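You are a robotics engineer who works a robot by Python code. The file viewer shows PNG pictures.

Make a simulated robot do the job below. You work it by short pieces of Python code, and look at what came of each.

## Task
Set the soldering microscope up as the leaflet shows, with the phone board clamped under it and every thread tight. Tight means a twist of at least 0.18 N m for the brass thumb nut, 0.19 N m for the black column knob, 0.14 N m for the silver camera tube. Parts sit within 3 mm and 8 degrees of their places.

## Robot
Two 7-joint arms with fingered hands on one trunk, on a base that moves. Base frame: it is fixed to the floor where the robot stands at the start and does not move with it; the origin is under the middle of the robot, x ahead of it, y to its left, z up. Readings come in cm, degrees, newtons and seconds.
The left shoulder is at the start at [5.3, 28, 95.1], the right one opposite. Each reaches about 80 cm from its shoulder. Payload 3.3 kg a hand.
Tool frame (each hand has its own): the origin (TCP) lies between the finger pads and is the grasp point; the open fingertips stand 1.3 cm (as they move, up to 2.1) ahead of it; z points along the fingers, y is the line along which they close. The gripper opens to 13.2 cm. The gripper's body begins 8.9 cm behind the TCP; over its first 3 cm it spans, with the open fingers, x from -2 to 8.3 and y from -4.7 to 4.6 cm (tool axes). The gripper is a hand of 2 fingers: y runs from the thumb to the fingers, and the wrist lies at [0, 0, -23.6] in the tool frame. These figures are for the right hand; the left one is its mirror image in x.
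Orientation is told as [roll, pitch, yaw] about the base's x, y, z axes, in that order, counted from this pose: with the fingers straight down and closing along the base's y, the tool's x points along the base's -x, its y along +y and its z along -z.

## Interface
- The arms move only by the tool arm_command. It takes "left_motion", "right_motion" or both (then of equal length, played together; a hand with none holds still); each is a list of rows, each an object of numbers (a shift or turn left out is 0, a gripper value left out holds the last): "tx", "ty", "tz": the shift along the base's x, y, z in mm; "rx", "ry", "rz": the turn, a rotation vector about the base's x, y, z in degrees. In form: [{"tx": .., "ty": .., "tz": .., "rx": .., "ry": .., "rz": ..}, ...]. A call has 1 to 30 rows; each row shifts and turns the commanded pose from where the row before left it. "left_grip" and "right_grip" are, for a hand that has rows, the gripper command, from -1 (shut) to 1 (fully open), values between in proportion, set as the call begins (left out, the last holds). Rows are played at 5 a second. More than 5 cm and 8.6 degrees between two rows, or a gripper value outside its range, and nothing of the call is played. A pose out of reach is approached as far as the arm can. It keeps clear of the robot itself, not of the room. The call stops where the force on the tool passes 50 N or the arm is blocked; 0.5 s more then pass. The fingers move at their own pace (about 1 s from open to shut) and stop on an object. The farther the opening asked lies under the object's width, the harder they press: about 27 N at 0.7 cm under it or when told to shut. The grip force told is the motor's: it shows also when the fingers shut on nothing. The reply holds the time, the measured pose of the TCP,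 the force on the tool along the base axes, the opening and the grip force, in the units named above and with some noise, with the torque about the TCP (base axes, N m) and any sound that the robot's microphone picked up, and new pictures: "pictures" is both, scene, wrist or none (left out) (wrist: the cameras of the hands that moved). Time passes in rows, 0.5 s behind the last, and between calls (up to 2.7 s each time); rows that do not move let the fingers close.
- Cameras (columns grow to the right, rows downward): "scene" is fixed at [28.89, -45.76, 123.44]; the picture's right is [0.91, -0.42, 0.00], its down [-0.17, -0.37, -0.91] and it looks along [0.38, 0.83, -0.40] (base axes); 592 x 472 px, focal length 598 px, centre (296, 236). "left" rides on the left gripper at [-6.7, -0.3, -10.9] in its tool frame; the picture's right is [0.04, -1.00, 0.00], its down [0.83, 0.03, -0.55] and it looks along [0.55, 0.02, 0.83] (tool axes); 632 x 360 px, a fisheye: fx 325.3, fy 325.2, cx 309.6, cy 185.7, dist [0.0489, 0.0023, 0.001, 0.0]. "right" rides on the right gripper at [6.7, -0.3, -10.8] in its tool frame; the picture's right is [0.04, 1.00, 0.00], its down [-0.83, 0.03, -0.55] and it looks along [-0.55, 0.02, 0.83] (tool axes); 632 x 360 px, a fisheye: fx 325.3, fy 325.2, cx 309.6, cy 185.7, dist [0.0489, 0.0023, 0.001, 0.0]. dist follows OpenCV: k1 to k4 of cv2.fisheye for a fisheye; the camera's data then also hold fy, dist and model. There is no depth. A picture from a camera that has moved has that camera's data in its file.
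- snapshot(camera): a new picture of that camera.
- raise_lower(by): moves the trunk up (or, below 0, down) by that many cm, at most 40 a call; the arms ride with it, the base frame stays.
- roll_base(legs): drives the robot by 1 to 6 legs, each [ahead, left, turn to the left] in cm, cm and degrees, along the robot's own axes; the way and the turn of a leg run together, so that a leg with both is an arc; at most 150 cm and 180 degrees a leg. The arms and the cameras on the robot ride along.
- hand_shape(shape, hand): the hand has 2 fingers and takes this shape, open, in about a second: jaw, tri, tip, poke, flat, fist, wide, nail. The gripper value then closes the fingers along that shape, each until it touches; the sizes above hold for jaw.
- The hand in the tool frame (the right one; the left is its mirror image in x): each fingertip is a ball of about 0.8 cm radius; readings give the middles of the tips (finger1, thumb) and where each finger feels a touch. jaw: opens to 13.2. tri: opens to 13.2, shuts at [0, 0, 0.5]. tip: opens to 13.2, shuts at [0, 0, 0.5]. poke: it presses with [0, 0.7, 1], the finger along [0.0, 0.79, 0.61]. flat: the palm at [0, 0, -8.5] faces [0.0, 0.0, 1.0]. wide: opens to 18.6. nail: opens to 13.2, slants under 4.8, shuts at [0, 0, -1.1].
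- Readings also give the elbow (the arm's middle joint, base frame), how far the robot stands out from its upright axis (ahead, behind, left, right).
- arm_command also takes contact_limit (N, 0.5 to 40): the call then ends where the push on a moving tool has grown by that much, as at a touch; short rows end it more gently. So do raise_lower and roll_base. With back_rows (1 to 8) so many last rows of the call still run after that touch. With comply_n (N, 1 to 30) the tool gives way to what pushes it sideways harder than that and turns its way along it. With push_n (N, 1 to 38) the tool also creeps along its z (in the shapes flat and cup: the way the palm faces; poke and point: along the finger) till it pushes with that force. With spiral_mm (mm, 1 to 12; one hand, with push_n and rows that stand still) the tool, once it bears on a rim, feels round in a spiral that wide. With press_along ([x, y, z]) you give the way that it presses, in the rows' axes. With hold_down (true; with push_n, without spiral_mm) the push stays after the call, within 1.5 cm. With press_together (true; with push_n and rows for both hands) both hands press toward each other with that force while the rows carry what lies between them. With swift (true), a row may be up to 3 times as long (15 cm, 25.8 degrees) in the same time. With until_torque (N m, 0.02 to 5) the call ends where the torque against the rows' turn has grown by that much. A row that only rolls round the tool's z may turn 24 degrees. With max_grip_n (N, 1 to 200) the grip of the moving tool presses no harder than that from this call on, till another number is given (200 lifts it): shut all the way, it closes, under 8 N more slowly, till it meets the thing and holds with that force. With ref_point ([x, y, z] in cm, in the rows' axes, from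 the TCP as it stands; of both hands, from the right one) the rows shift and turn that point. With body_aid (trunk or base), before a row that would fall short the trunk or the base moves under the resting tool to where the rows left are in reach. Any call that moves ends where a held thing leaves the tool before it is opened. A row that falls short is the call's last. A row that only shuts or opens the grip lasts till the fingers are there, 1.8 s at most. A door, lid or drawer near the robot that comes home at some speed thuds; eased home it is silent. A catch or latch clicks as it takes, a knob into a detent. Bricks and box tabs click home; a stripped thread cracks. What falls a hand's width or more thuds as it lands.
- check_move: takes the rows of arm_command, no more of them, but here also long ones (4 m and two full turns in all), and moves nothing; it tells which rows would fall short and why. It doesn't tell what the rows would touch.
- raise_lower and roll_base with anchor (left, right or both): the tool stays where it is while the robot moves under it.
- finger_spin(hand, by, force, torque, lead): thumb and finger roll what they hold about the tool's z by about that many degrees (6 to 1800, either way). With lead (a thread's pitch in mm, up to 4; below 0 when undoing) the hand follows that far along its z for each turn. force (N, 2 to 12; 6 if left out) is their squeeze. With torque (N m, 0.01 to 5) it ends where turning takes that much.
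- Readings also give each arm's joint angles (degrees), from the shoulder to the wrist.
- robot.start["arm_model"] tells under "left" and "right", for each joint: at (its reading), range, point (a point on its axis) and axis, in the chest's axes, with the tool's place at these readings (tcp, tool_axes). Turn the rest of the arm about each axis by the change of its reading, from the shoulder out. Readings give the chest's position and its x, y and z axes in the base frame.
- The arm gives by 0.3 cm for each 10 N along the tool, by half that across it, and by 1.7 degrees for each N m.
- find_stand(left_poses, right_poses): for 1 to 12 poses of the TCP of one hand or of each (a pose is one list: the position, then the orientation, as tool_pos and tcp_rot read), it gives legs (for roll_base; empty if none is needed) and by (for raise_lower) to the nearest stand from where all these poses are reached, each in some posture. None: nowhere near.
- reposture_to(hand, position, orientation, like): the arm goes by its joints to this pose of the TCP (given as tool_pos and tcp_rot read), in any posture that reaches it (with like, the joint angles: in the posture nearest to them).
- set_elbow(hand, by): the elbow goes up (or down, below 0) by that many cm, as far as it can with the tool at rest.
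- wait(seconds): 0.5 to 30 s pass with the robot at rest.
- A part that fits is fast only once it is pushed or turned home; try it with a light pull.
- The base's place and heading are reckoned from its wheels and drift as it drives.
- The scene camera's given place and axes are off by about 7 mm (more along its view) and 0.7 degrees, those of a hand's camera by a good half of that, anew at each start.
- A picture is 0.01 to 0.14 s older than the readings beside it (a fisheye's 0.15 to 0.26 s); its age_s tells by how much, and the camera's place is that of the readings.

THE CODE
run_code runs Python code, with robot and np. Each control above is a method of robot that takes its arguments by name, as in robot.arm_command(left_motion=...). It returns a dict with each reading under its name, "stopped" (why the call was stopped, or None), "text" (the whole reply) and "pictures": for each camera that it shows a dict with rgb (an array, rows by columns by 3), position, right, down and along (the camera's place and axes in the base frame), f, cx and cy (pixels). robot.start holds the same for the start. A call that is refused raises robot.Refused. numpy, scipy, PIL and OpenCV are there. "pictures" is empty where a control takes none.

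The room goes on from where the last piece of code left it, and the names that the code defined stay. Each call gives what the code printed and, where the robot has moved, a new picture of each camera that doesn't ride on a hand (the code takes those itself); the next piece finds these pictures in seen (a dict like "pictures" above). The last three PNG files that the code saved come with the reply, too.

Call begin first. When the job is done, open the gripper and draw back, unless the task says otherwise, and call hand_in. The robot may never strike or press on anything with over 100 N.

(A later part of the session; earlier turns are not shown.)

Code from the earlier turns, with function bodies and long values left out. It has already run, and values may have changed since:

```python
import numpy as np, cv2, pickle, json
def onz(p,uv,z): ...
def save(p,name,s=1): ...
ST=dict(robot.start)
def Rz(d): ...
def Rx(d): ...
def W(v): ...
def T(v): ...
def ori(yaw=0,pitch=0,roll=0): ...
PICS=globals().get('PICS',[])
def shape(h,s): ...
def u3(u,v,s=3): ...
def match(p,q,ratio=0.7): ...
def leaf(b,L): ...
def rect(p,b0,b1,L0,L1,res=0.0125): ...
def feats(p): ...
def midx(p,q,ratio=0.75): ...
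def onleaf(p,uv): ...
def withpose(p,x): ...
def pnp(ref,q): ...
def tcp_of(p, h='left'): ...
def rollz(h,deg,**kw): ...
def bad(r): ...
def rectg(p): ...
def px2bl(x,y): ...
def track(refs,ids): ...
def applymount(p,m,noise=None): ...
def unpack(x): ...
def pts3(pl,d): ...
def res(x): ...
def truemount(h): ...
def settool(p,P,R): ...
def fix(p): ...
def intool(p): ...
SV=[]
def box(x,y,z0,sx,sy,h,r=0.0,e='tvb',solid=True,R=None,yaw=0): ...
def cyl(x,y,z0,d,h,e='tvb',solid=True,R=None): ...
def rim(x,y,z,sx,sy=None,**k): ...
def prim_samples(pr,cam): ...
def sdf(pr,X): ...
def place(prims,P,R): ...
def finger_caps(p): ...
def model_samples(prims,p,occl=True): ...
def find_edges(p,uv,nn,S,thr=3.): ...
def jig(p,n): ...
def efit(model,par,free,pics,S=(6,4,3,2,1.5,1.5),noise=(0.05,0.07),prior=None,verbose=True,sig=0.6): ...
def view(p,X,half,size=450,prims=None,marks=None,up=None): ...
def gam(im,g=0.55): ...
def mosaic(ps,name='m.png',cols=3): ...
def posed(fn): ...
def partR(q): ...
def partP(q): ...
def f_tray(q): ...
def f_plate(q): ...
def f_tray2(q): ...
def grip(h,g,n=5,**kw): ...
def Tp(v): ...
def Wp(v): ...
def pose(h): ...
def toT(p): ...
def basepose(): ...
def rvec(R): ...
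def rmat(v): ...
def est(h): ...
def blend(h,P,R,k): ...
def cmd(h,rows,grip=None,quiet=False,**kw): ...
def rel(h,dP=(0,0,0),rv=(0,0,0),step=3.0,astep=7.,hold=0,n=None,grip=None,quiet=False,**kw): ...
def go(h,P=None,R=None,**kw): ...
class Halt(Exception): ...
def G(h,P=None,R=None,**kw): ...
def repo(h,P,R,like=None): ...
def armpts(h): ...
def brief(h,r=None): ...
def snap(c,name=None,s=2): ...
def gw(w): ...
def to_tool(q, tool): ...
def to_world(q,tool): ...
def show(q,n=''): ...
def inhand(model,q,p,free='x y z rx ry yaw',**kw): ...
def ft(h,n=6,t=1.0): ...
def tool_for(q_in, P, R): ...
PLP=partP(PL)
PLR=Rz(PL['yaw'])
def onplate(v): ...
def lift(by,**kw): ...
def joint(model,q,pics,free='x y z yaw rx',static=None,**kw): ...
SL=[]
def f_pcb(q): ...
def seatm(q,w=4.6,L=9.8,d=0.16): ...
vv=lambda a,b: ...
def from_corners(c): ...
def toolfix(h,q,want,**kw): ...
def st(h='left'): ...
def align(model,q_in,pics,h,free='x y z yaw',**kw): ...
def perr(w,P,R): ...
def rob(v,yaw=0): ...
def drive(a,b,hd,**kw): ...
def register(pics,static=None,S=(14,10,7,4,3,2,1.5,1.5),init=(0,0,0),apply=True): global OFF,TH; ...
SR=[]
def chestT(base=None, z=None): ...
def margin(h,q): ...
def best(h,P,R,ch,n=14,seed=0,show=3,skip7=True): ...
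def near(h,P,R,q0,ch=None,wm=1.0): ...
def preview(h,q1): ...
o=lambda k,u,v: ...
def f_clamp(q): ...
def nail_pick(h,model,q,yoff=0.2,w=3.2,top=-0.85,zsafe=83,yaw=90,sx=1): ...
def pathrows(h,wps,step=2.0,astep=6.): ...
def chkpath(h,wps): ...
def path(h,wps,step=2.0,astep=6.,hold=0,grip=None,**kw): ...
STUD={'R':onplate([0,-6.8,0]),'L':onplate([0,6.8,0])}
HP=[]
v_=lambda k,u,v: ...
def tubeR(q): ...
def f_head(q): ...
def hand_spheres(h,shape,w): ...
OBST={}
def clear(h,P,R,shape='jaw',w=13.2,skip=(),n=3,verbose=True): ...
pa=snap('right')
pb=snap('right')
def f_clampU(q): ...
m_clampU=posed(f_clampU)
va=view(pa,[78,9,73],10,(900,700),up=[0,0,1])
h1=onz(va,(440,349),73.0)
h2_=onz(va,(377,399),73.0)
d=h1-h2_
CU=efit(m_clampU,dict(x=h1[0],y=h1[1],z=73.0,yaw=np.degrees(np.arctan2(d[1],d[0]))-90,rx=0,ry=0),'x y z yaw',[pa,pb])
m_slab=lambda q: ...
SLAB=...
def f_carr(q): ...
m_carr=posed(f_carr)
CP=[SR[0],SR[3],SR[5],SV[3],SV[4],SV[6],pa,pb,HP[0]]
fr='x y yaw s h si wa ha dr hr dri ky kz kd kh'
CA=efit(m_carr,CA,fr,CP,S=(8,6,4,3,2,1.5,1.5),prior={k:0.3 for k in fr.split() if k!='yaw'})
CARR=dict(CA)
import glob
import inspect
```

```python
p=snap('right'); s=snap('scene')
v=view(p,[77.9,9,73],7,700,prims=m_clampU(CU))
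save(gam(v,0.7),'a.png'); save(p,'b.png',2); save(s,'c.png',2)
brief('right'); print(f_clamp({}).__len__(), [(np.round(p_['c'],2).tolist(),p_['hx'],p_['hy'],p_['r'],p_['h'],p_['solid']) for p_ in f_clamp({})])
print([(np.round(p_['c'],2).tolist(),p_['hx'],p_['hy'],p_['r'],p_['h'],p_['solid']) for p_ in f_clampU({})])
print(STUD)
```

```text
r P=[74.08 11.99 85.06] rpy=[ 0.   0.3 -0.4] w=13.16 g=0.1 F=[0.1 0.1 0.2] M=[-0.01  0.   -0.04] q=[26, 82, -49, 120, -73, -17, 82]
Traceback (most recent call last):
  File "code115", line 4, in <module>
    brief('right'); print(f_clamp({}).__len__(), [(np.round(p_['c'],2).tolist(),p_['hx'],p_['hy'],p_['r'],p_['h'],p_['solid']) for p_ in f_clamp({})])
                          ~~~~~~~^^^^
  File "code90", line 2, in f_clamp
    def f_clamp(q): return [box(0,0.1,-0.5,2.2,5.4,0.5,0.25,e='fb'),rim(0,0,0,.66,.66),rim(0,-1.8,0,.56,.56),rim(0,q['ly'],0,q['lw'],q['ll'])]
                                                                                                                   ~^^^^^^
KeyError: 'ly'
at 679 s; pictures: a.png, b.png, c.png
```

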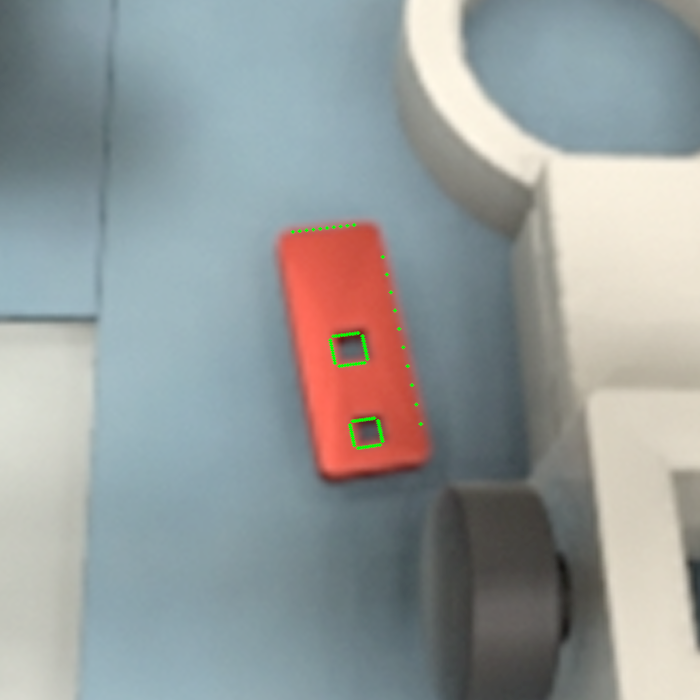

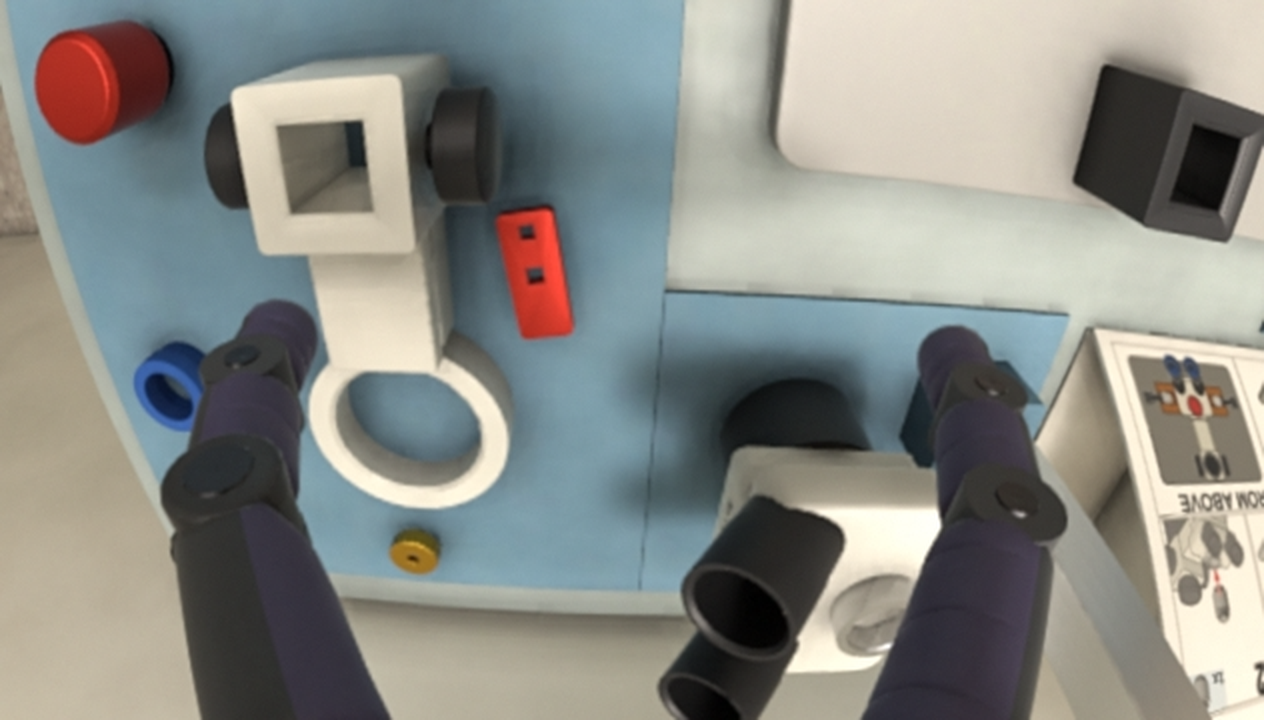

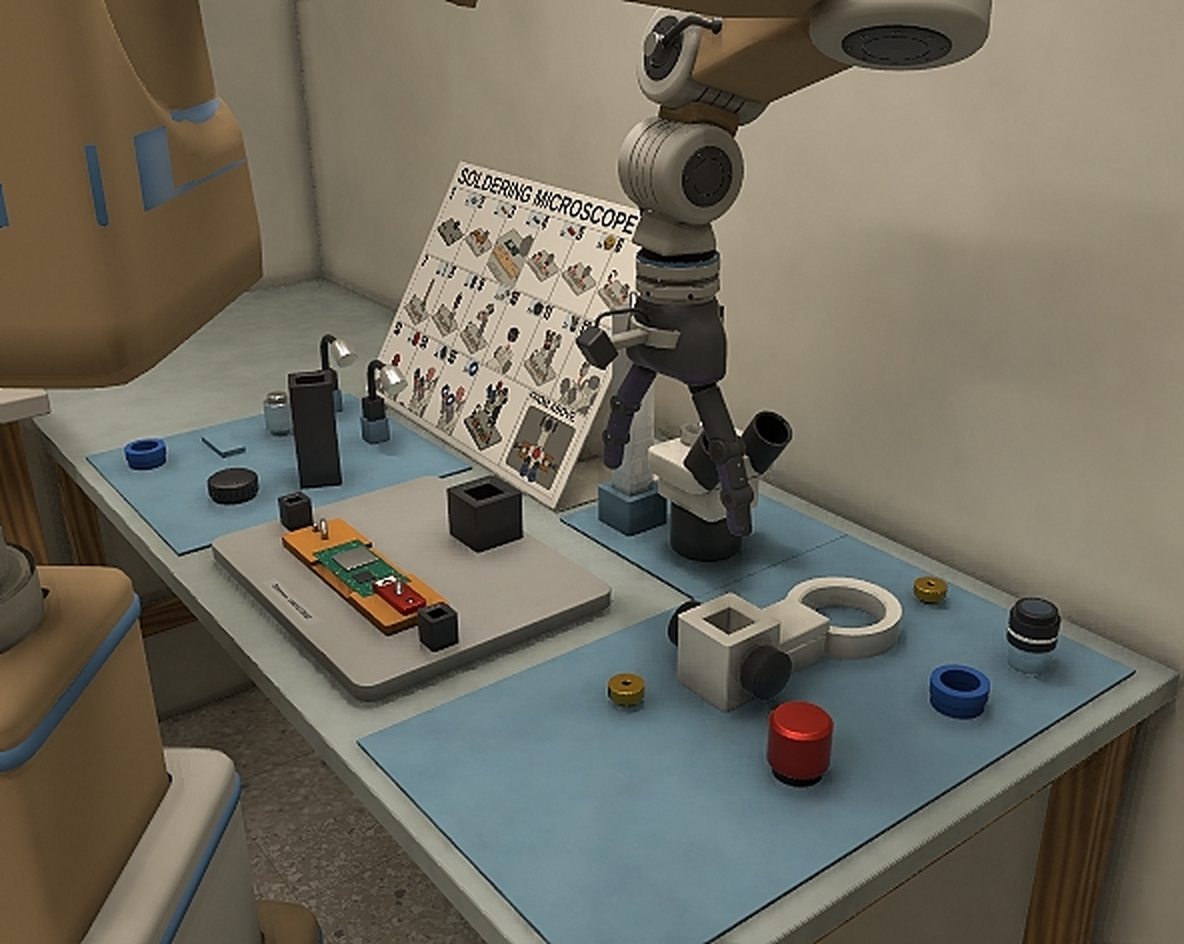

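```python
cu=partP(CU); Rc=Rz(CU['yaw']); ay=Rc[:,1]
print(ay)
for y0 in (-0.9,0.1,0.85):
  for yaw in (99,-81):
    for lean in (0,-8):
        P=cu+ay*y0+[0,0,1.35]; R=ori(yaw,lean)
        print(y0,yaw,lean,end=' '); clear('right',P,R,'jaw',0.1)
        print('   end',end=' '); clear('right',P+[-0.8,3.4,0],R,'jaw',0.1)
for b in (12,12.5,13): clear('right',[77,b,72.2],ori(9),'nail',3.2)
print(f_clampU(dict(ly=2.2,lw=1,ll=1)))
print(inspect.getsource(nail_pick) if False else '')
```

```text
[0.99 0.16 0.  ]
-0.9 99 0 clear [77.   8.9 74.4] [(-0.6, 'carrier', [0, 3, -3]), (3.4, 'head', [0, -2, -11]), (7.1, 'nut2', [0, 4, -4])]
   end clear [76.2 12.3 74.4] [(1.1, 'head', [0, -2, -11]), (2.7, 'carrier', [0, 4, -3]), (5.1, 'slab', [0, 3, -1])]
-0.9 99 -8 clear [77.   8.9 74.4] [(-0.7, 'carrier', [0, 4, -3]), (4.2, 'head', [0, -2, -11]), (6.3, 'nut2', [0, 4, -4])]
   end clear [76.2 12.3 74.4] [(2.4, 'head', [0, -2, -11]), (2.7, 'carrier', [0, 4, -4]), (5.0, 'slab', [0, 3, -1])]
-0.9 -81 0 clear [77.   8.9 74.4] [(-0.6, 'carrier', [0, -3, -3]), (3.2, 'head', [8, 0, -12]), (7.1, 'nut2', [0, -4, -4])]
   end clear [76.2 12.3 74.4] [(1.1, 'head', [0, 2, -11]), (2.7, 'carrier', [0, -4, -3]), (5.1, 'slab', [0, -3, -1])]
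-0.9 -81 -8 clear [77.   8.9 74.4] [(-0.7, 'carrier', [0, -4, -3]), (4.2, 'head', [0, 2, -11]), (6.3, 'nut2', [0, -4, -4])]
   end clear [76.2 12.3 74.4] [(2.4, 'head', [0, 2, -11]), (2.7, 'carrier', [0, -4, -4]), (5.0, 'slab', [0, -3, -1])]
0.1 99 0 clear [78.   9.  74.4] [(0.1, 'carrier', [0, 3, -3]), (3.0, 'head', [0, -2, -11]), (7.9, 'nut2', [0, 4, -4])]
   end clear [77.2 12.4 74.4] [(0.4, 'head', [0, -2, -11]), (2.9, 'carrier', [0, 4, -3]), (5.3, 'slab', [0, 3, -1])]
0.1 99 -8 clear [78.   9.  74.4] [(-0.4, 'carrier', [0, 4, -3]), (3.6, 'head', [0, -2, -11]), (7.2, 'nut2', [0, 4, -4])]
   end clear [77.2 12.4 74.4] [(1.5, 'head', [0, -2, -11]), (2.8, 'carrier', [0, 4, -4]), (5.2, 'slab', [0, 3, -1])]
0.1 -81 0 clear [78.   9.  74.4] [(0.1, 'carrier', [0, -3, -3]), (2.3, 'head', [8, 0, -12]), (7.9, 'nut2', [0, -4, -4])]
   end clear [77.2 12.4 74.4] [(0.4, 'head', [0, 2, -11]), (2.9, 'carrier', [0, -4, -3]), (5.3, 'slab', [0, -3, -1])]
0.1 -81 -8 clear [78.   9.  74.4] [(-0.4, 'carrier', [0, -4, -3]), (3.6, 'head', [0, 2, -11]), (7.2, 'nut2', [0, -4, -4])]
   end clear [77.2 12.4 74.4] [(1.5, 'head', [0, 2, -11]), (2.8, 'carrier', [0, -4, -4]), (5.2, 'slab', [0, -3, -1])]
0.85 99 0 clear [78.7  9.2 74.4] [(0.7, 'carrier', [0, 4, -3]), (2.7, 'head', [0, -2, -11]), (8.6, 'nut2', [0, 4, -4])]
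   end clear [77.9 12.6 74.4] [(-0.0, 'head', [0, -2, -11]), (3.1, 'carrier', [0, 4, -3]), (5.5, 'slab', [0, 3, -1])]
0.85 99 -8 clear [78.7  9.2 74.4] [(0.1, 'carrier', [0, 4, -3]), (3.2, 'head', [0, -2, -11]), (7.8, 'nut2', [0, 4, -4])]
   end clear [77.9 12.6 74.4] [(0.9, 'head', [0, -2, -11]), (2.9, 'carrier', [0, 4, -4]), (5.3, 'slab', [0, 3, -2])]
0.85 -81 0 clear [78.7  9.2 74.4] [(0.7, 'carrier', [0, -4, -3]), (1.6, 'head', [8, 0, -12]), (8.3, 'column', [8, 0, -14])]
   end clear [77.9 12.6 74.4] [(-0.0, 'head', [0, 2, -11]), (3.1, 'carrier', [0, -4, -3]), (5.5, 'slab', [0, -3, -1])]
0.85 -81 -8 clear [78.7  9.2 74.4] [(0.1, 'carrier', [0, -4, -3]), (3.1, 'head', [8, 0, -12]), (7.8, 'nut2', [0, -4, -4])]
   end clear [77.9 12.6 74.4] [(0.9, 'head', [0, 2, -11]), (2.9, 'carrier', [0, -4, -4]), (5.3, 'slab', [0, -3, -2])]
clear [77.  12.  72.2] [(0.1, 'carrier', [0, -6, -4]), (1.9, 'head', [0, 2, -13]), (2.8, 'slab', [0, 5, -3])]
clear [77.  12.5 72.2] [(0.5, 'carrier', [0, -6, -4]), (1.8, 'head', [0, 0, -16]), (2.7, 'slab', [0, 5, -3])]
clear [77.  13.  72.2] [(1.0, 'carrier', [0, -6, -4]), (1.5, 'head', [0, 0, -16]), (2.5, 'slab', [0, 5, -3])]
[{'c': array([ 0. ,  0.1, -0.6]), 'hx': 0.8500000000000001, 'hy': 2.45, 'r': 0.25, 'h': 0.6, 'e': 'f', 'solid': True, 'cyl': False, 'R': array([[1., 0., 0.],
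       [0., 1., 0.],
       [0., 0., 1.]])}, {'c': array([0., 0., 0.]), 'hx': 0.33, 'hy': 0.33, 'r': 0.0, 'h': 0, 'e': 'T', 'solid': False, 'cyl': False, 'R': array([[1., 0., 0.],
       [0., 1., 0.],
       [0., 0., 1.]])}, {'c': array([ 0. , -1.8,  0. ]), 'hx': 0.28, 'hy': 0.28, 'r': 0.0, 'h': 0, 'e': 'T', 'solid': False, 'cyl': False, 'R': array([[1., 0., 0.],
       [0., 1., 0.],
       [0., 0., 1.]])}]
at 679 s; pictures: none, as the robot has not moved
```

```python
h='right'
Ps=cu+ay*0.85+[0,0,1.35]; Rs=ori(99,0,-5)
clear(h,Ps,Rs,'jaw',0.1)
Pe=np.array([76.3,12.9,Ps[2]]); Re=ori(92,0,6); clear(h,Pe,Re,'jaw',0.1)
for u in (0.25,0.5,0.75): clear(h,Ps+(Pe-Ps)*u,rmat(rvec(Re@Rs.T)*u)@Rs,'jaw',0.1)
for dz in (2,4,7): clear(h,Ps+[0,0,dz],Rs,'jaw',0.1)
grip(h,-1,6)
chkpath(h,[(Ps+[-1,0,10],Rs),(Ps,Rs),(Pe,Re)])
```

```text
clear [78.7  9.2 74.4] [(0.8, 'carrier', [0, 3, -3]), (1.8, 'head', [0, -2, -11]), (8.7, 'nut2', [0, 4, -4])]
clear [76.3 12.9 74.4] [(1.6, 'head', [0, -2, -11]), (3.4, 'carrier', [0, 4, -3]), (4.4, 'slab', [0, 3, -1])]
clear [78.1 10.1 74.4] [(1.1, 'carrier', [0, 3, -3]), (1.6, 'head', [0, -2, -11]), (7.6, 'slab', [0, 3, -2])]
clear [77.5 11.  74.4] [(1.6, 'head', [0, -2, -11]), (1.8, 'carrier', [0, 4, -3]), (6.5, 'slab', [0, 3, -1])]
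clear [76.9 12.  74.4] [(1.5, 'head', [0, -2, -11]), (2.6, 'carrier', [0, 4, -3]), (5.4, 'slab', [0, 3, -1])]
clear [78.7  9.2 76.4] [(1.8, 'carrier', [0, 3, -1]), (2.8, 'head', [0, -2, -11]), (9.3, 'slab', [0, 3, -1])]
clear [78.7  9.2 78.4] [(2.6, 'carrier', [0, 3, -1]), (2.9, 'head', [0, -4, -5]), (10.1, 'slab', [0, 2, 0])]
clear [78.7  9.2 81.4] [(3.2, 'head', [0, -4, -3]), (4.4, 'carrier', [0, 1, 0]), (11.7, 'slab', [0, 1, 0])]
r P=[74.07 11.98 85.05] rpy=[ 0.   0.3 -0.3] w=1.98 g=0.0 F=[-0.  0.  0.] M=[0.01 0.02 0.  ] q=[26, 82, -49, 120, -73, -17, 82]
every row is in reach
right fingertips at the last pose, as now bent (base frame): [[71.1, 29.8, 73.8], [74.4, 30.7, 73.8]]
at 686 s; pictures: scene
```

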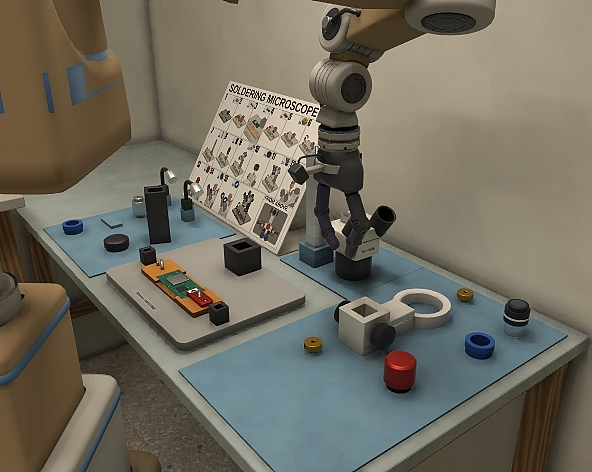

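```python
path(h,[(Ps+[-1,0,10],Rs),(Ps+[0,0,2.0],Rs)],hold=2,grip=gw(0.15),max_grip_n=10)
p=snap(h); print(p['tips'],[Tp(t) for t in (p['tips'].values() if isinstance(p['tips'],dict) else p['tips'])])
v=view(p,cu,6,600,prims=m_clampU(CU)); save(gam(v,0.7),'a.png')
```

```text
r P=[78.8   9.35 76.27] rpy=[ 1.   4.9 99. ] w=0.0 g=9.8 F=[ 0.2  0.4 -0.1] M=[-0.02  0.03 -0.04] q=[24, 71, -54, 92, -66, -20, -38]
[[-0.01, 0.41, 0.53], [-0.01, -0.62, 0.38]] [array([0.  , 0.52, 0.53]), array([-0.23, -0.49,  0.38])]
at 692 s; pictures: scene, a.png
```

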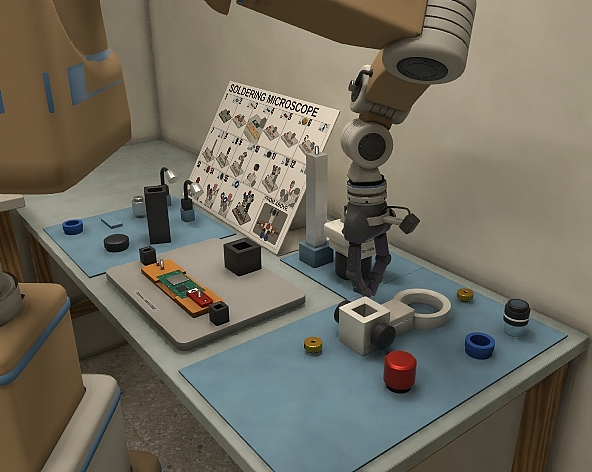

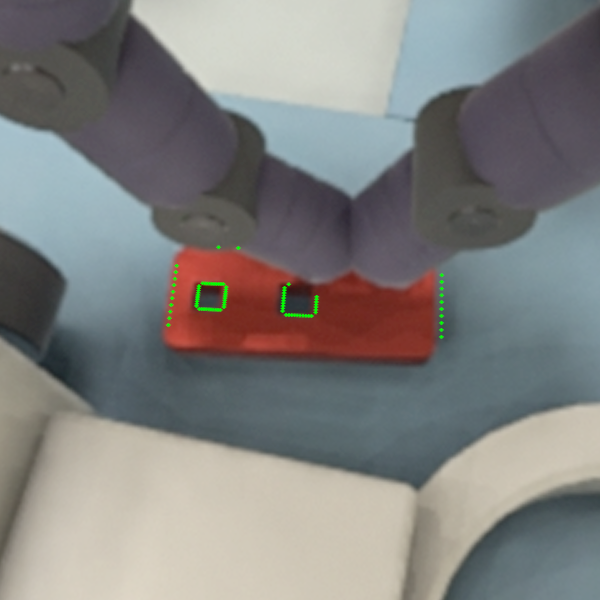

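```python
Ps2=cu+ay*0.42+[0,0,1.35]
G(h,Ps2+[0,0,0.5],Rs,hold=2,quiet=True); brief(h)
r=rel(h,[0,0,-0.8],n=8,contact_limit=2.0)
r=rel(h,[0,0,0],n=1,hold=3)
```

```text
r P=[78.31  9.08 74.76] rpy=[ 1.   4.9 99.1] w=0.0 g=10.0 F=[ 0.3 -0.6  0.1] M=[-0.02 -0.04 -0.01] q=[23, 70, -55, 91, -63, -21, -39]
r P=[78.39  9.26 74.56] rpy=[ 1.   4.9 99. ] w=0.0 g=10.3 F=[ 0.1 -0.5 -1. ] M=[0.   0.01 0.03] q=[23, 70, -55, 90, -62, -21, -40] STOP:stopped in row 5 (right hand): the force on the tool changed by as much as was asked; the commanded pose now lies on the row's line, as far along as the tool got | stopped in row 5 (right hand): the force on the tool changed by as much as was asked; the commanded pose now lies on the row's line, as far along as the tool got
r P=[78.25  9.08 74.53] rpy=[ 0.9  4.9 99. ] w=0.0 g=9.9 F=[0.2 0.1 0.7] M=[-0.01 -0.01 -0.02] q=[22, 70, -55, 90, -62, -21, -39]
at 695 s; pictures: scene
```

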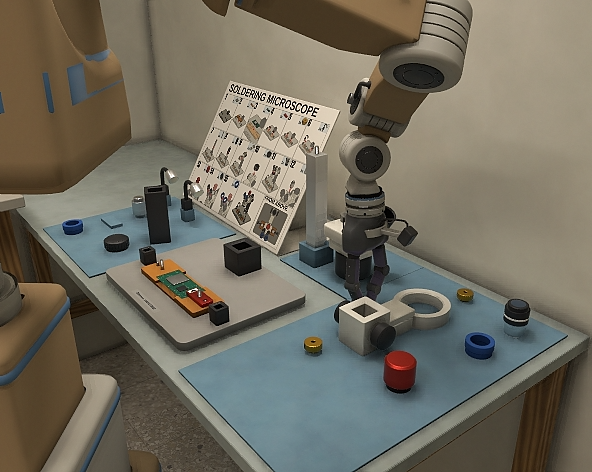

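```python
r=rel(h,[-0.4,2.0,0],[4,0,-2],n=8,push_n=3,press_along=[0,0,-1])
p=snap(h); v=view(p,pose(h)[0]-[0,0,1.4],6,600); save(gam(v,0.7),'a.png')
```

```text
r P=[77.84 11.   74.46] rpy=[ 0.3  0.8 96.7] w=0.0 g=10.4 F=[0.3 0.  0.7] M=[0. 0. 0.] q=[21, 70, -54, 92, -58, -20, -38]
at 697 s; pictures: scene, a.png
```

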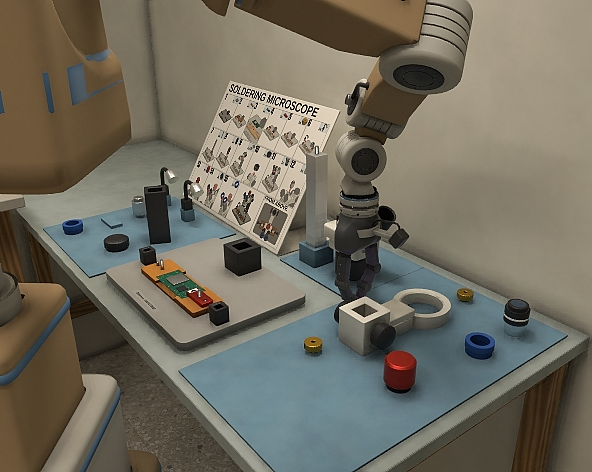

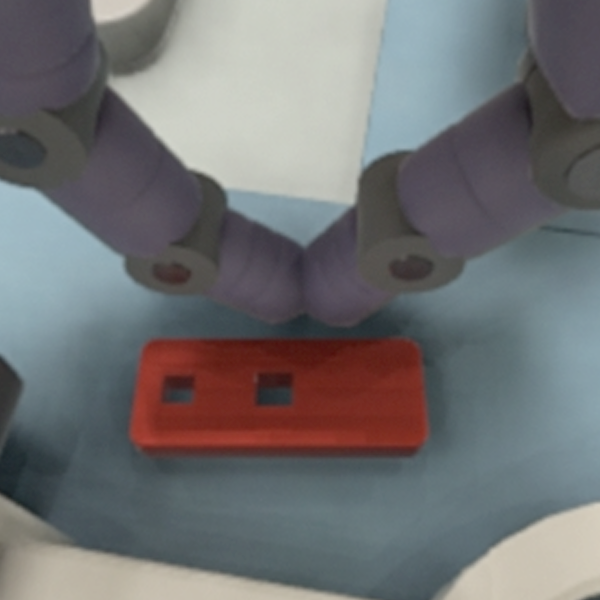

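```python
CU2=efit(m_clampU,CU,'x y yaw'.split(),[p],S=(10,7,4,3,2,1.5))
v=view(p,partP(CU2),6,600,prims=m_clampU(CU2)); save(gam(v,0.7),'a.png')
cu=partP(CU2); Rc=Rz(CU2['yaw']); ay=Rc[:,1]; nx=np.array([-ay[1],ay[0],0])
res_=[]
for y0 in (0.1,0.5,0.9):
  for dyaw in (-20,-10,0,10,20):
    for ro in (0,-5,-10,-15,-20):
      for pi in (0,8,15):
        P=cu+ay*y0-nx*2.1; P[2]=73.85; R=ori(99+dyaw,pi,ro)
        res_.append((clear(h,P,R,'jaw',-0.6,verbose=False),y0,dyaw,ro,pi))
res_.sort(reverse=True); print(res_[:15])
```

```text
x=77.673(5) y=9.048(5) yaw=-81.095(32) | med 0.18px n=110/110 inl=0.86
[(0.4, 0.1, 0, -20, 8), (0.3, 0.5, 0, -15, 8), (0.3, 0.5, 0, -20, 8), (0.3, 0.1, 0, -20, 15), (0.2, 0.9, 10, -15, 15), (0.2, 0.9, 10, -15, 8), (0.2, 0.9, 0, -15, 0), (0.2, 0.9, 0, -20, 0), (0.2, 0.5, 0, -15, 0), (0.2, 0.5, 0, -20, 15), (0.2, 0.5, 0, -20, 0), (0.2, 0.1, 0, -15, 15), (0.2, 0.1, 0, -15, 8), (0.2, 0.1, -10, -15, 8), (0.2, 0.1, -10, -20, 8)]
at 697 s; pictures: a.png
```

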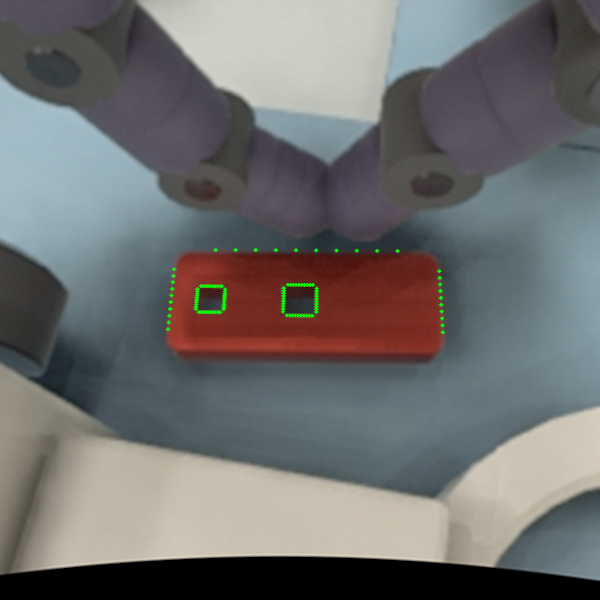

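```python
CU=CU2
rel(h,[0,0,1.2],n=2,hold=5,grip=gw(0.5),quiet=True); brief(h); print(ST['right_fingertips'])
tp=np.array(ST['right_fingertips']); y1=tp[0,1]
Ps2=cu+ay*y1+[0,0,1.43]; Rs=ori(99,0,-4)
clear(h,Ps2,Rs,'jaw',0.4)
G(h,Ps2+[0,0,0.5],Rs,hold=3)
for i in range(8):
    r=rel(h,[0,0,-0.12],n=1,hold=3,quiet=True); F=T(r['right_mean force']); print(pose(h)[0],F)
    if F[2]>3: break
print(ST['right_fingertips'])
```

```text
r P=[77.88 10.92 75.59] rpy=[ 0.2  0.8 96.7] w=0.55 g=0.1 F=[0.4 0.3 0.7] M=[-0.01 -0.02  0.  ] q=[21, 72, -54, 94, -60, -20, -36]
[[0.02, 1.03, 0.55], [-0.02, -1.15, 0.51]]
clear [78.7  9.2 74.5] [(0.8, 'carrier', [0, 4, -3]), (2.0, 'head', [0, -2, -11]), (8.6, 'nut2', [0, 4, -4])]
r P=[78.78  9.24 74.87] rpy=[ 0.6  4.2 99.3] w=0.55 g=0.1 F=[ 0.  -0.3  0. ] M=[ 0.02  0.01 -0.02] q=[22, 70, -55, 90, -62, -20, -40]
[78.6   9.32 74.76] [ 0.39 -0.06 -0.15]
[78.56  9.3  74.83] [ 0.3   0.08 -0.3 ]
[78.63  9.36 74.54] [0.05 0.06 1.4 ]
[78.63  9.37 74.52] [ 0.05 -1.02  6.26]
[[0.02, 1.03, 0.55], [0.02, -0.88, 0.5]]
at 704 s; pictures: scene
```

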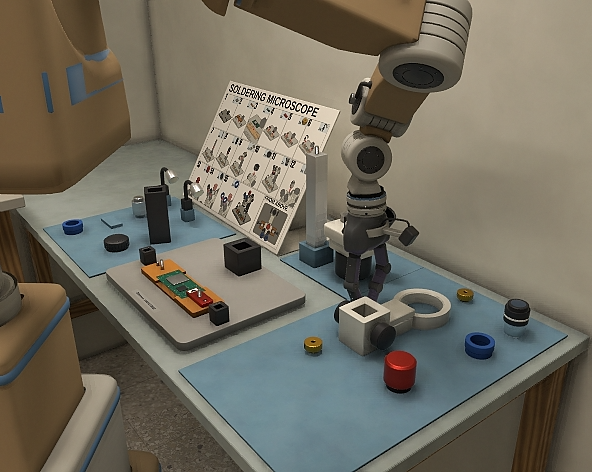

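```python
r=rel(h,[-0.2,1.2,0],[2,0,-1],n=6,hold=2)
p=snap(h); CU2=efit(m_clampU,dict(CU,x=CU['x']-0.1,y=CU['y']+0.6),'x y yaw'.split(),[p],S=(20,14,10,7,4,3,2,1.5))
v=view(p,partP(CU2),6,600,prims=m_clampU(CU2)); save(gam(v,0.7),'a.png')
```

```text
r P=[78.64 10.53 74.62] rpy=[ 0.   2.3 98.3] w=0.45 g=0.0 F=[ 0.2 -1.4  4.6] M=[-0.01 -0.01 -0.03] q=[22, 70, -54, 90, -60, -20, -40] | right_touch: [-, [0.29, -1.46, 1.46]]
x=77.842(5) y=9.160(5) yaw=-96.907(58) | med 0.88px n=59/104 inl=0.42
at 706 s; pictures: scene, a.png
```

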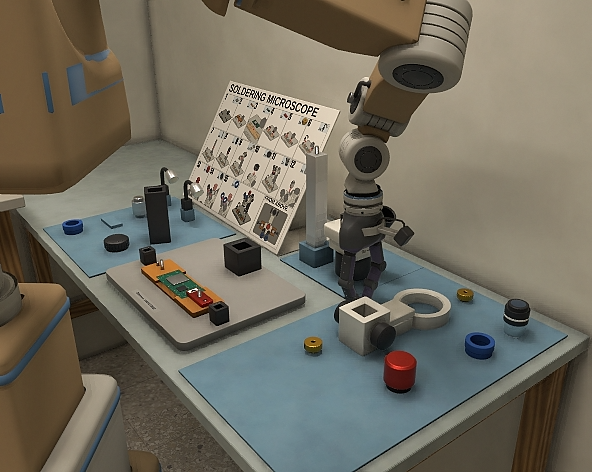

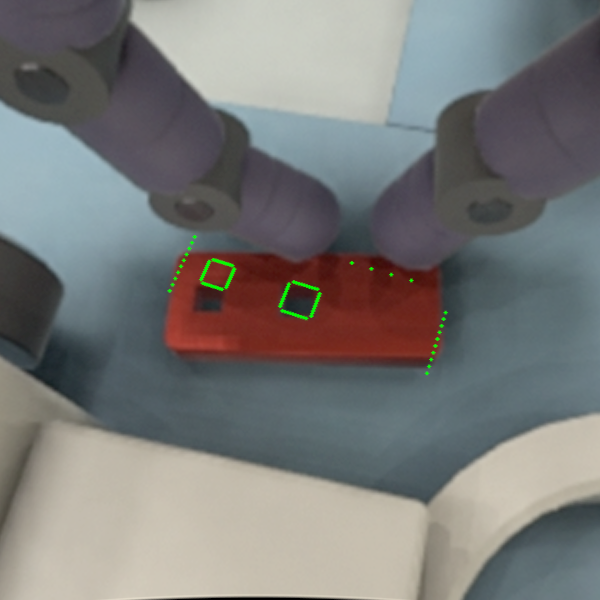

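```python
rel(h,[-1,0.5,6],n=4)
p=snap(h); CU2=efit(m_clampU,CU,'x y yaw'.split(),[p],S=(10,7,4,3,2,1.5))
cu=partP(CU2); Rc=Rz(CU2['yaw']); ay=Rc[:,1]; nx=np.array([-ay[1],ay[0],0])
res_=[]
for w in (13.2,11,9):
 for yaw in (0,9,20,30):
  for pi in (0,-8,-15):
   for ro in (0,-8,-15):
    R=ori(yaw,pi,ro); B=cu+ay*0.1-nx*2.05; B[2]=73.35
    P=B-R@np.array([0,-(w/2+0.85),0.5])
    c0=clear(h,P,R,'jaw',w,verbose=False)
    c1=clear(h,P+nx*2,R,'jaw',w,verbose=False)
    res_.append((c0,c1,w,yaw,pi,ro))
res_.sort(reverse=True); print(res_[:25])
```

```text
r P=[77.49 11.06 80.58] rpy=[ 0.3  2.  98.4] w=0.45 g=0.0 F=[-0.5 -0.5 -0.5] M=[0.01 0.02 0.01] q=[25, 76, -51, 104, -69, -19, -29]
x=77.738(5) y=9.074(5) yaw=-80.349(33) | med 0.12px n=110/110 inl=0.97
[(0.8, 2.2, 13.2, 0, -15, -15), (0.8, 1.9, 13.2, 0, -8, -15), (0.8, 1.5, 13.2, 9, -8, -15), (0.8, 1.3, 13.2, 9, -15, -15), (0.6, 2.4, 13.2, 0, -15, -8), (0.6, 2.4, 11, 0, -15, -15), (0.6, 2.0, 13.2, 0, -8, -8), (0.6, 1.9, 11, 0, -8, -15), (0.6, 1.7, 11, 9, -8, -15), (0.6, 1.6, 11, 9, -15, -15), (0.6, 1.5, 13.2, 9, -8, -8), (0.6, 1.3, 13.2, 9, 0, -8), (0.6, 1.3, 13.2, 9, 0, -15), (0.6, 1.3, 13.2, 9, -15, -8), (0.3, 2.3, 13.2, 0, -15, 0), (0.3, 2.3, 11, 0, -15, -8), (0.3, 2.1, 13.2, 0, -8, 0), (0.3, 2.0, 11, 0, -8, -8), (0.3, 2.0, 9, 9, -8, -15), (0.3, 1.7, 11, 9, -8, -8), (0.3, 1.7, 9, 9, -15, -15), (0.3, 1.6, 13.2, 9, 0, 0), (0.3, 1.6, 13.2, 9, -8, 0), (0.3, 1.6, 11, 9, -15, -8), (0.3, 1.4, 13.2, 9, -15, 0)]
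at 707 s; pictures: scene
```

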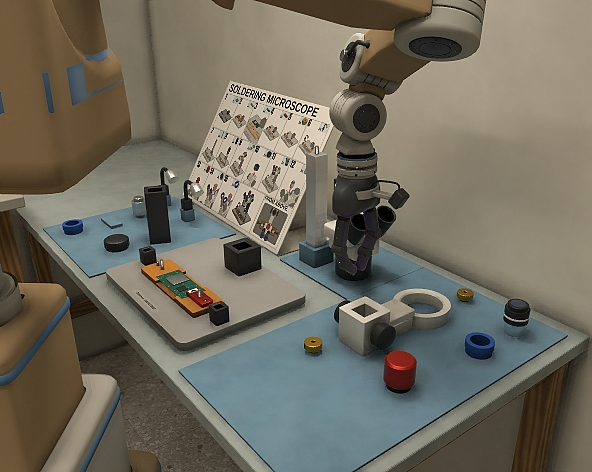

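```python
CU=CU2
R=ori(4,-12,0.5); B=cu+ay*0.1-nx*2.05; B[2]=73.45
P=B-R@np.array([0,-7.45,0.5]); print(P,B,P+R@[0,7.4,0.5])
for dz in (0,2,5,9): clear(h,P+[0,0,dz],R,'jaw',13.2)
clear(h,P+nx*4,R,'jaw',13.2)
G(h,[74,12,85],hold=0,quiet=True)
path(h,[(P+[-1,0,10],R)],hold=6,grip=1,max_grip_n=200)
G(h,P+[0,0.3,3.5],R,hold=2)
p=snap(h); print(ST['right_fingertips'])
tp=np.array(ST['right_fingertips']); Pn,Rn=est(h); print('thumb',Pn+Rn@tp[1])
v=view(p,B,6,600,prims=m_clampU(CU),marks=[B]); save(gam(v,0.7),'a.png')
```

```text
[77.55 14.5  73.89] [78.18  7.07 73.45] [77.14 21.88 73.36]
clear [77.6 14.5 73.9] [(0.3, 'carrier', [0, -8, -2]), (3.1, 'slab', [0, 8, -1]), (3.2, 'head', [0, 0, -11])]
clear [77.6 14.5 75.9] [(0.7, 'carrier', [0, -8, 0]), (3.5, 'head', [0, 0, -11]), (3.7, 'slab', [0, 7, 0])]
clear [77.6 14.5 78.9] [(2.4, 'carrier', [0, -7, 0]), (3.2, 'head', [0, 8, 0]), (5.2, 'column', [0, 7, 0])]
clear [77.6 14.5 82.9] [(3.0, 'head', [0, 7, 0]), (5.0, 'carrier', [0, -7, 0]), (6.1, 'column', [0, 7, 0])]
clear [76.9 18.4 73.9] [(2.5, 'slab', [0, 8, -1]), (3.1, 'carrier', [0, -8, -2]), (3.6, 'head', [0, -2, -11])]
r P=[76.55 14.43 83.76] rpy=[ -0.1 -11.8   4. ] w=13.14 g=0.1 F=[-0.  -0.1 -0.2] M=[-0.01  0.01  0.05] q=[24, 75, -47, 121, -75, -35, 82]
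r P=[77.58 14.63 77.27] rpy=[ -0.7 -11.9   4.1] w=13.14 g=0.1 F=[ 0.4  0.7 -0.8] M=[0.01 0.03 0.02] q=[18, 69, -50, 107, -61, -39, 67]
[[0.07, 7.45, 0.49], [0.03, -7.45, 0.38]]
thumb [78.16  7.29 77.02]
at 713 s; pictures: scene, a.png
```

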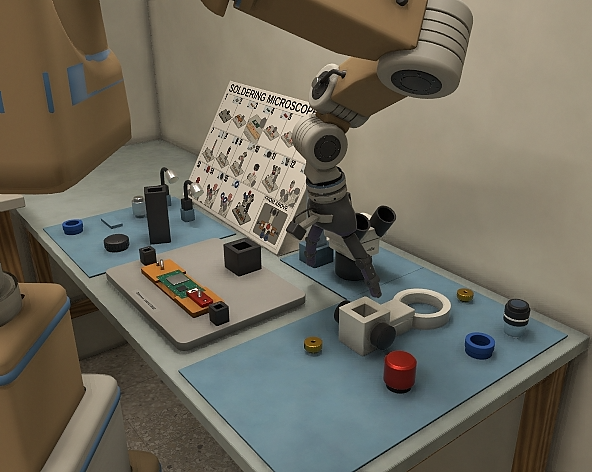

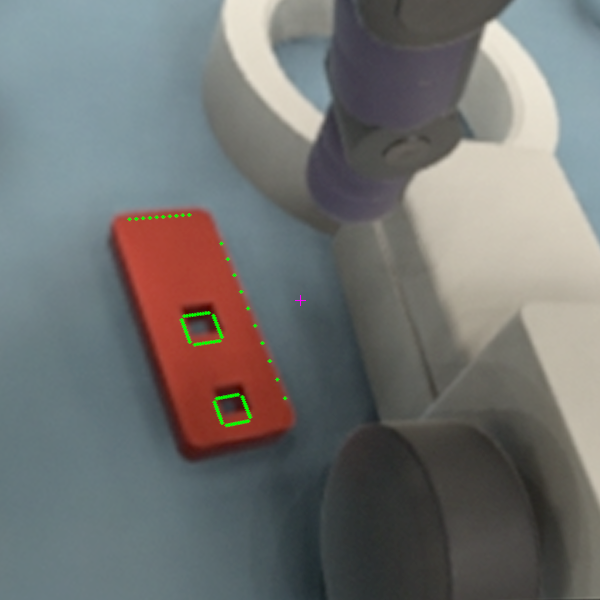

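```python
CU2=efit(m_clampU,CU,'x y yaw'.split(),[p],S=(10,7,4,3,2,1.5))
cu=partP(CU2); B=cu+ay*0.1-nx*2.05; B[2]=73.45; P=B-R@np.array([0,-7.45,0.42])
G(h,P+[0,0,2.5],R,hold=1,quiet=True)
r=go(h,P,R,n=6,contact_limit=3,hold=2)
if not r['stopped']:
    r=rel(h,nx*2.2,n=6,contact_limit=5)
p=snap(h); v=view(p,cu+nx*2,6,600); save(gam(v,0.7),'a.png')
```

```text
x=77.991(6) y=9.021(5) yaw=-80.113(32) | med 0.16px n=100/100 inl=1.00
r P=[77.75 14.43 73.81] rpy=[ -0.3 -12.2   4.2] w=13.14 g=0.1 F=[-0.1 -0.2 -0.4] M=[-0.02 -0.03 -0.04] q=[15, 66, -52, 100, -51, -40, 58]
r P=[77.41 16.63 73.92] rpy=[ -0.3 -12.2   4.2] w=13.14 g=0.2 F=[-0.1  1.2  0.6] M=[-0.03 -0.02 -0.01] q=[18, 62, -51, 99, -56, -42, 60]
at 718 s; pictures: scene, a.png
```

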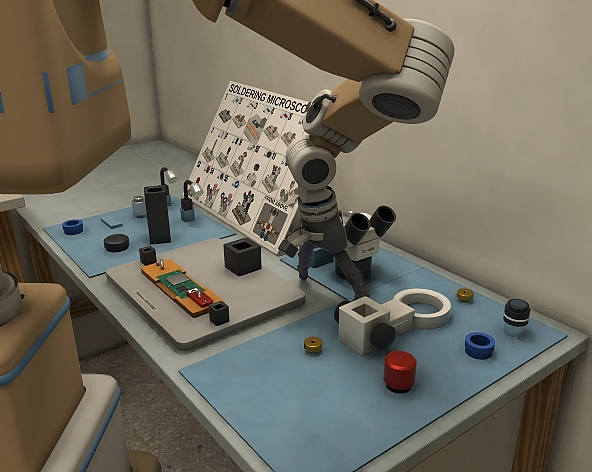

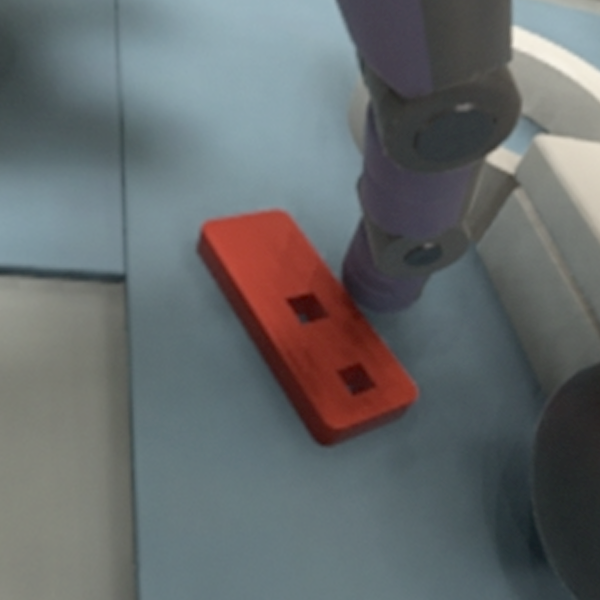

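```python
CU2=efit(m_clampU,dict(CU,x=77.7,y=11.1,yaw=-62),'x y yaw'.split(),[p],S=(20,14,10,7,4,3,2,1.5))
v=view(p,partP(CU2),6,600,prims=m_clampU(CU2)); save(gam(v,0.7),'a.png')
for db in (0,0.8,1.5):
  for yw in (CU2['yaw'],CU2['yaw']+10,CU2['yaw']+20):
    print(db,round(yw),end=' '); clear(h,[CU2['x']-0.45*db,CU2['y']+db,72.2],ori(yw+90),'nail',3.2)
```

```text
x=77.436(6) y=10.879(5) yaw=-68.899(33) | med 0.28px n=100/100 inl=0.99
0 -69 clear [77.4 10.9 72.2] [(-0.7, 'carrier', [0, -5, -3]), (2.4, 'head', [0, 2, -13]), (3.0, 'slab', [0, 5, -3])]
0 -59 clear [77.4 10.9 72.2] [(-0.3, 'carrier', [0, -5, -3]), (2.4, 'head', [0, 0, -16]), (2.7, 'slab', [0, 5, -3])]
0 -49 clear [77.4 10.9 72.2] [(0.0, 'carrier', [0, -5, -3]), (2.4, 'head', [0, 0, -16]), (2.7, 'slab', [0, 5, -3])]
0.8 -69 clear [77.1 11.7 72.2] [(0.1, 'carrier', [0, -6, -4]), (2.2, 'head', [0, 0, -16]), (2.3, 'slab', [0, 5, -3])]
0.8 -59 clear [77.1 11.7 72.2] [(0.5, 'carrier', [0, -6, -4]), (1.9, 'slab', [0, 5, -3]), (2.2, 'head', [0, 0, -16])]
0.8 -49 clear [77.1 11.7 72.2] [(0.8, 'carrier', [0, -5, -3]), (1.9, 'slab', [0, 5, -3]), (2.2, 'head', [0, 0, -16])]
1.5 -69 clear [76.8 12.4 72.2] [(0.7, 'carrier', [0, -6, -4]), (1.7, 'slab', [0, 5, -3]), (2.0, 'head', [0, 0, -16])]
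1.5 -59 clear [76.8 12.4 72.2] [(1.1, 'carrier', [0, -6, -4]), (1.3, 'slab', [0, 5, -3]), (2.0, 'head', [0, 0, -16])]
1.5 -49 clear [76.8 12.4 72.2] [(1.2, 'slab', [0, 5, -3]), (1.4, 'carrier', [0, -5, -3]), (2.0, 'head', [0, 0, -16])]
at 718 s; pictures: a.png
```

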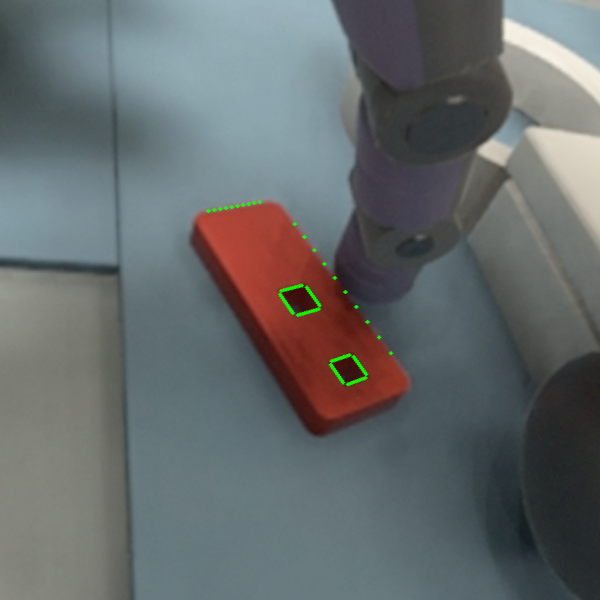

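```python
CU=CU2
r=rel(h,[-0.55,1.3,0],n=5,contact_limit=5)
rel(h,[0.1,-0.4,0],n=1,quiet=True); rel(h,[-1,0,7],n=3,quiet=True)
G(h,[74,12.2,84],ori(20),hold=2)
p=snap(h)
CU2=efit(m_clampU,dict(CU,x=76.9,y=12.1,yaw=-62),'x y yaw'.split(),[p],S=(14,10,7,4,3,2,1.5))
v=view(p,partP(CU2),6,600,prims=m_clampU(CU2)); save(gam(v,0.7),'a.png')
clear(h,[CU2['x'],CU2['y'],72.2],ori(CU2['yaw']+90),'nail',3.2)
import dis
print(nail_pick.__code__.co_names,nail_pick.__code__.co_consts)
```

```text
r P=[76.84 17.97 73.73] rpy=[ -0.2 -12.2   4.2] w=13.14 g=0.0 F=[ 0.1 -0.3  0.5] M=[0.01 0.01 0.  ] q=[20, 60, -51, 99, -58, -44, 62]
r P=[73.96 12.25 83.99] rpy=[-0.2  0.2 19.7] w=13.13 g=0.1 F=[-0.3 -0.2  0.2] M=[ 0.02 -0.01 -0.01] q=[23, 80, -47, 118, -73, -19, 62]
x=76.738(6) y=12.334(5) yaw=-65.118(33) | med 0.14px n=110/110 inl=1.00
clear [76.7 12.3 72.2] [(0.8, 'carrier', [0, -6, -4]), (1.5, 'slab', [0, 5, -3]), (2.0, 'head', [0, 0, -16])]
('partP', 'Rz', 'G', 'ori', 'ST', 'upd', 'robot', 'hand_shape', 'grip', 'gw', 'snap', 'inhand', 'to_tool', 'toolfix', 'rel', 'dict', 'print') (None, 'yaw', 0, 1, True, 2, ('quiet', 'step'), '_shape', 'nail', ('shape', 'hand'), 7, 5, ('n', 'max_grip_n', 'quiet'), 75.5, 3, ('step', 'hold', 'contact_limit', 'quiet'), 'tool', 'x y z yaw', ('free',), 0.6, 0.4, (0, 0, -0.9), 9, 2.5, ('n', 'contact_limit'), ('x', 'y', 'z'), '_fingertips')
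at 722 s; pictures: scene, a.png
```

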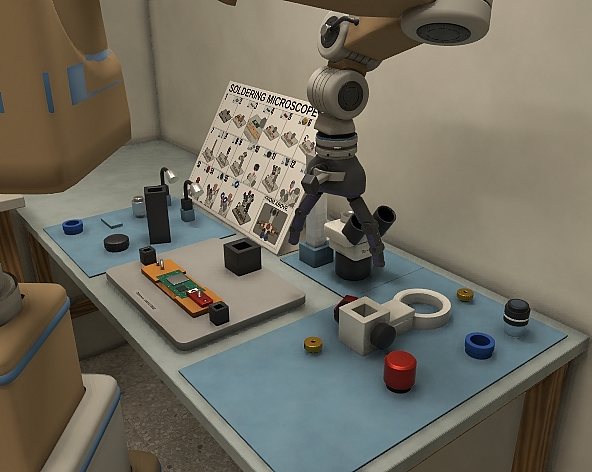

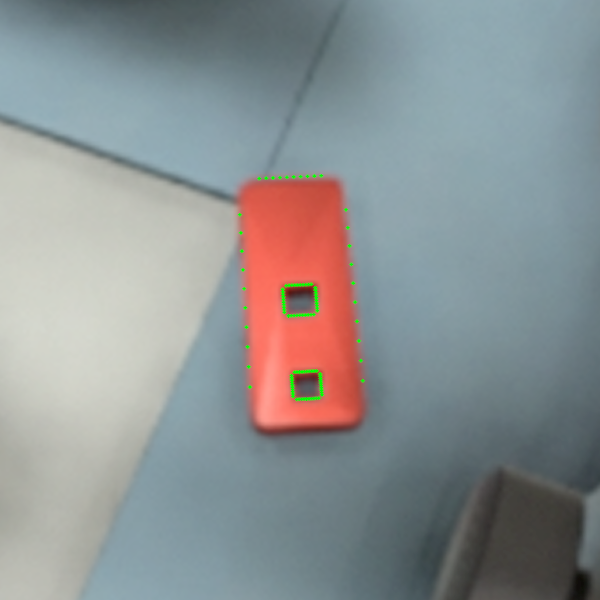

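```python
CU=CU2; cu=partP(CU); Rc=Rz(CU['yaw']); ay=Rc[:,1]
Rn=ori(CU['yaw']+90)
G(h,[73.5,10.5,86],hold=0,quiet=True)
print(clear(h,[73.5,10.5,86],est(h)[1],'jaw',13.2))
shape(h,'nail')
grip(h,gw(3.2),7,max_grip_n=5)
G(h,cu+ay*0.1+[0,0,5],Rn,quiet=True)
G(h,cu+ay*0.1+[0,0,1.5],Rn,hold=3,step=1.5,contact_limit=3)
p=snap(h); print(ST['right_fingertips'])
q=efit(m_clampU,CU,'x y yaw'.split(),[p],S=(10,7,4,3,2,1.5))
qi=to_tool(q,p['tool']); show(qi)
v=view(p,partP(q),6,600,prims=m_clampU(q)); save(gam(v,0.7),'a.png')
```

```text
clear [73.5 10.5 86. ] [(6.9, 'carrier', [0, -7, 0]), (9.0, 'head', [0, 7, 0]), (10.8, 'slab', [0, 7, 0])]
6.9
r P=[73.65 10.62 85.89] rpy=[-0.1  0.1 19.6] w=13.13 g=0.1 F=[-0.3 -0.8  1. ] M=[ 0.01 -0.02  0.02] q=[22, 87, -46, 123, -70, -16, 63]
[[0.07, 7.45, 0.49], [0.03, -7.45, 0.38]]
r P=[73.65 10.62 85.89] rpy=[-0.1  0.1 19.6] w=3.26 g=0.0 F=[ 0.  0. -0.] M=[ 0.    0.   -0.02] q=[22, 87, -46, 123, -70, -16, 63]
r P=[76.88 12.41 74.53] rpy=[ 0.1  0.  25.1] w=3.26 g=0.1 F=[ 0.2 -0.  -0.1] M=[-0.   -0.01  0.  ] q=[19, 69, -51, 94, -60, -22, 36]
[[0.0, 2.45, -1.04], [-0.05, -2.44, -1.09]]
x=76.802(5) y=12.432(5) yaw=-64.964(21) | med 0.16px n=110/110 inl=1.00
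 [0.05 0.04 1.54] rx,ry,yaw [0 0 0]
at 730 s; pictures: scene, a.png
```

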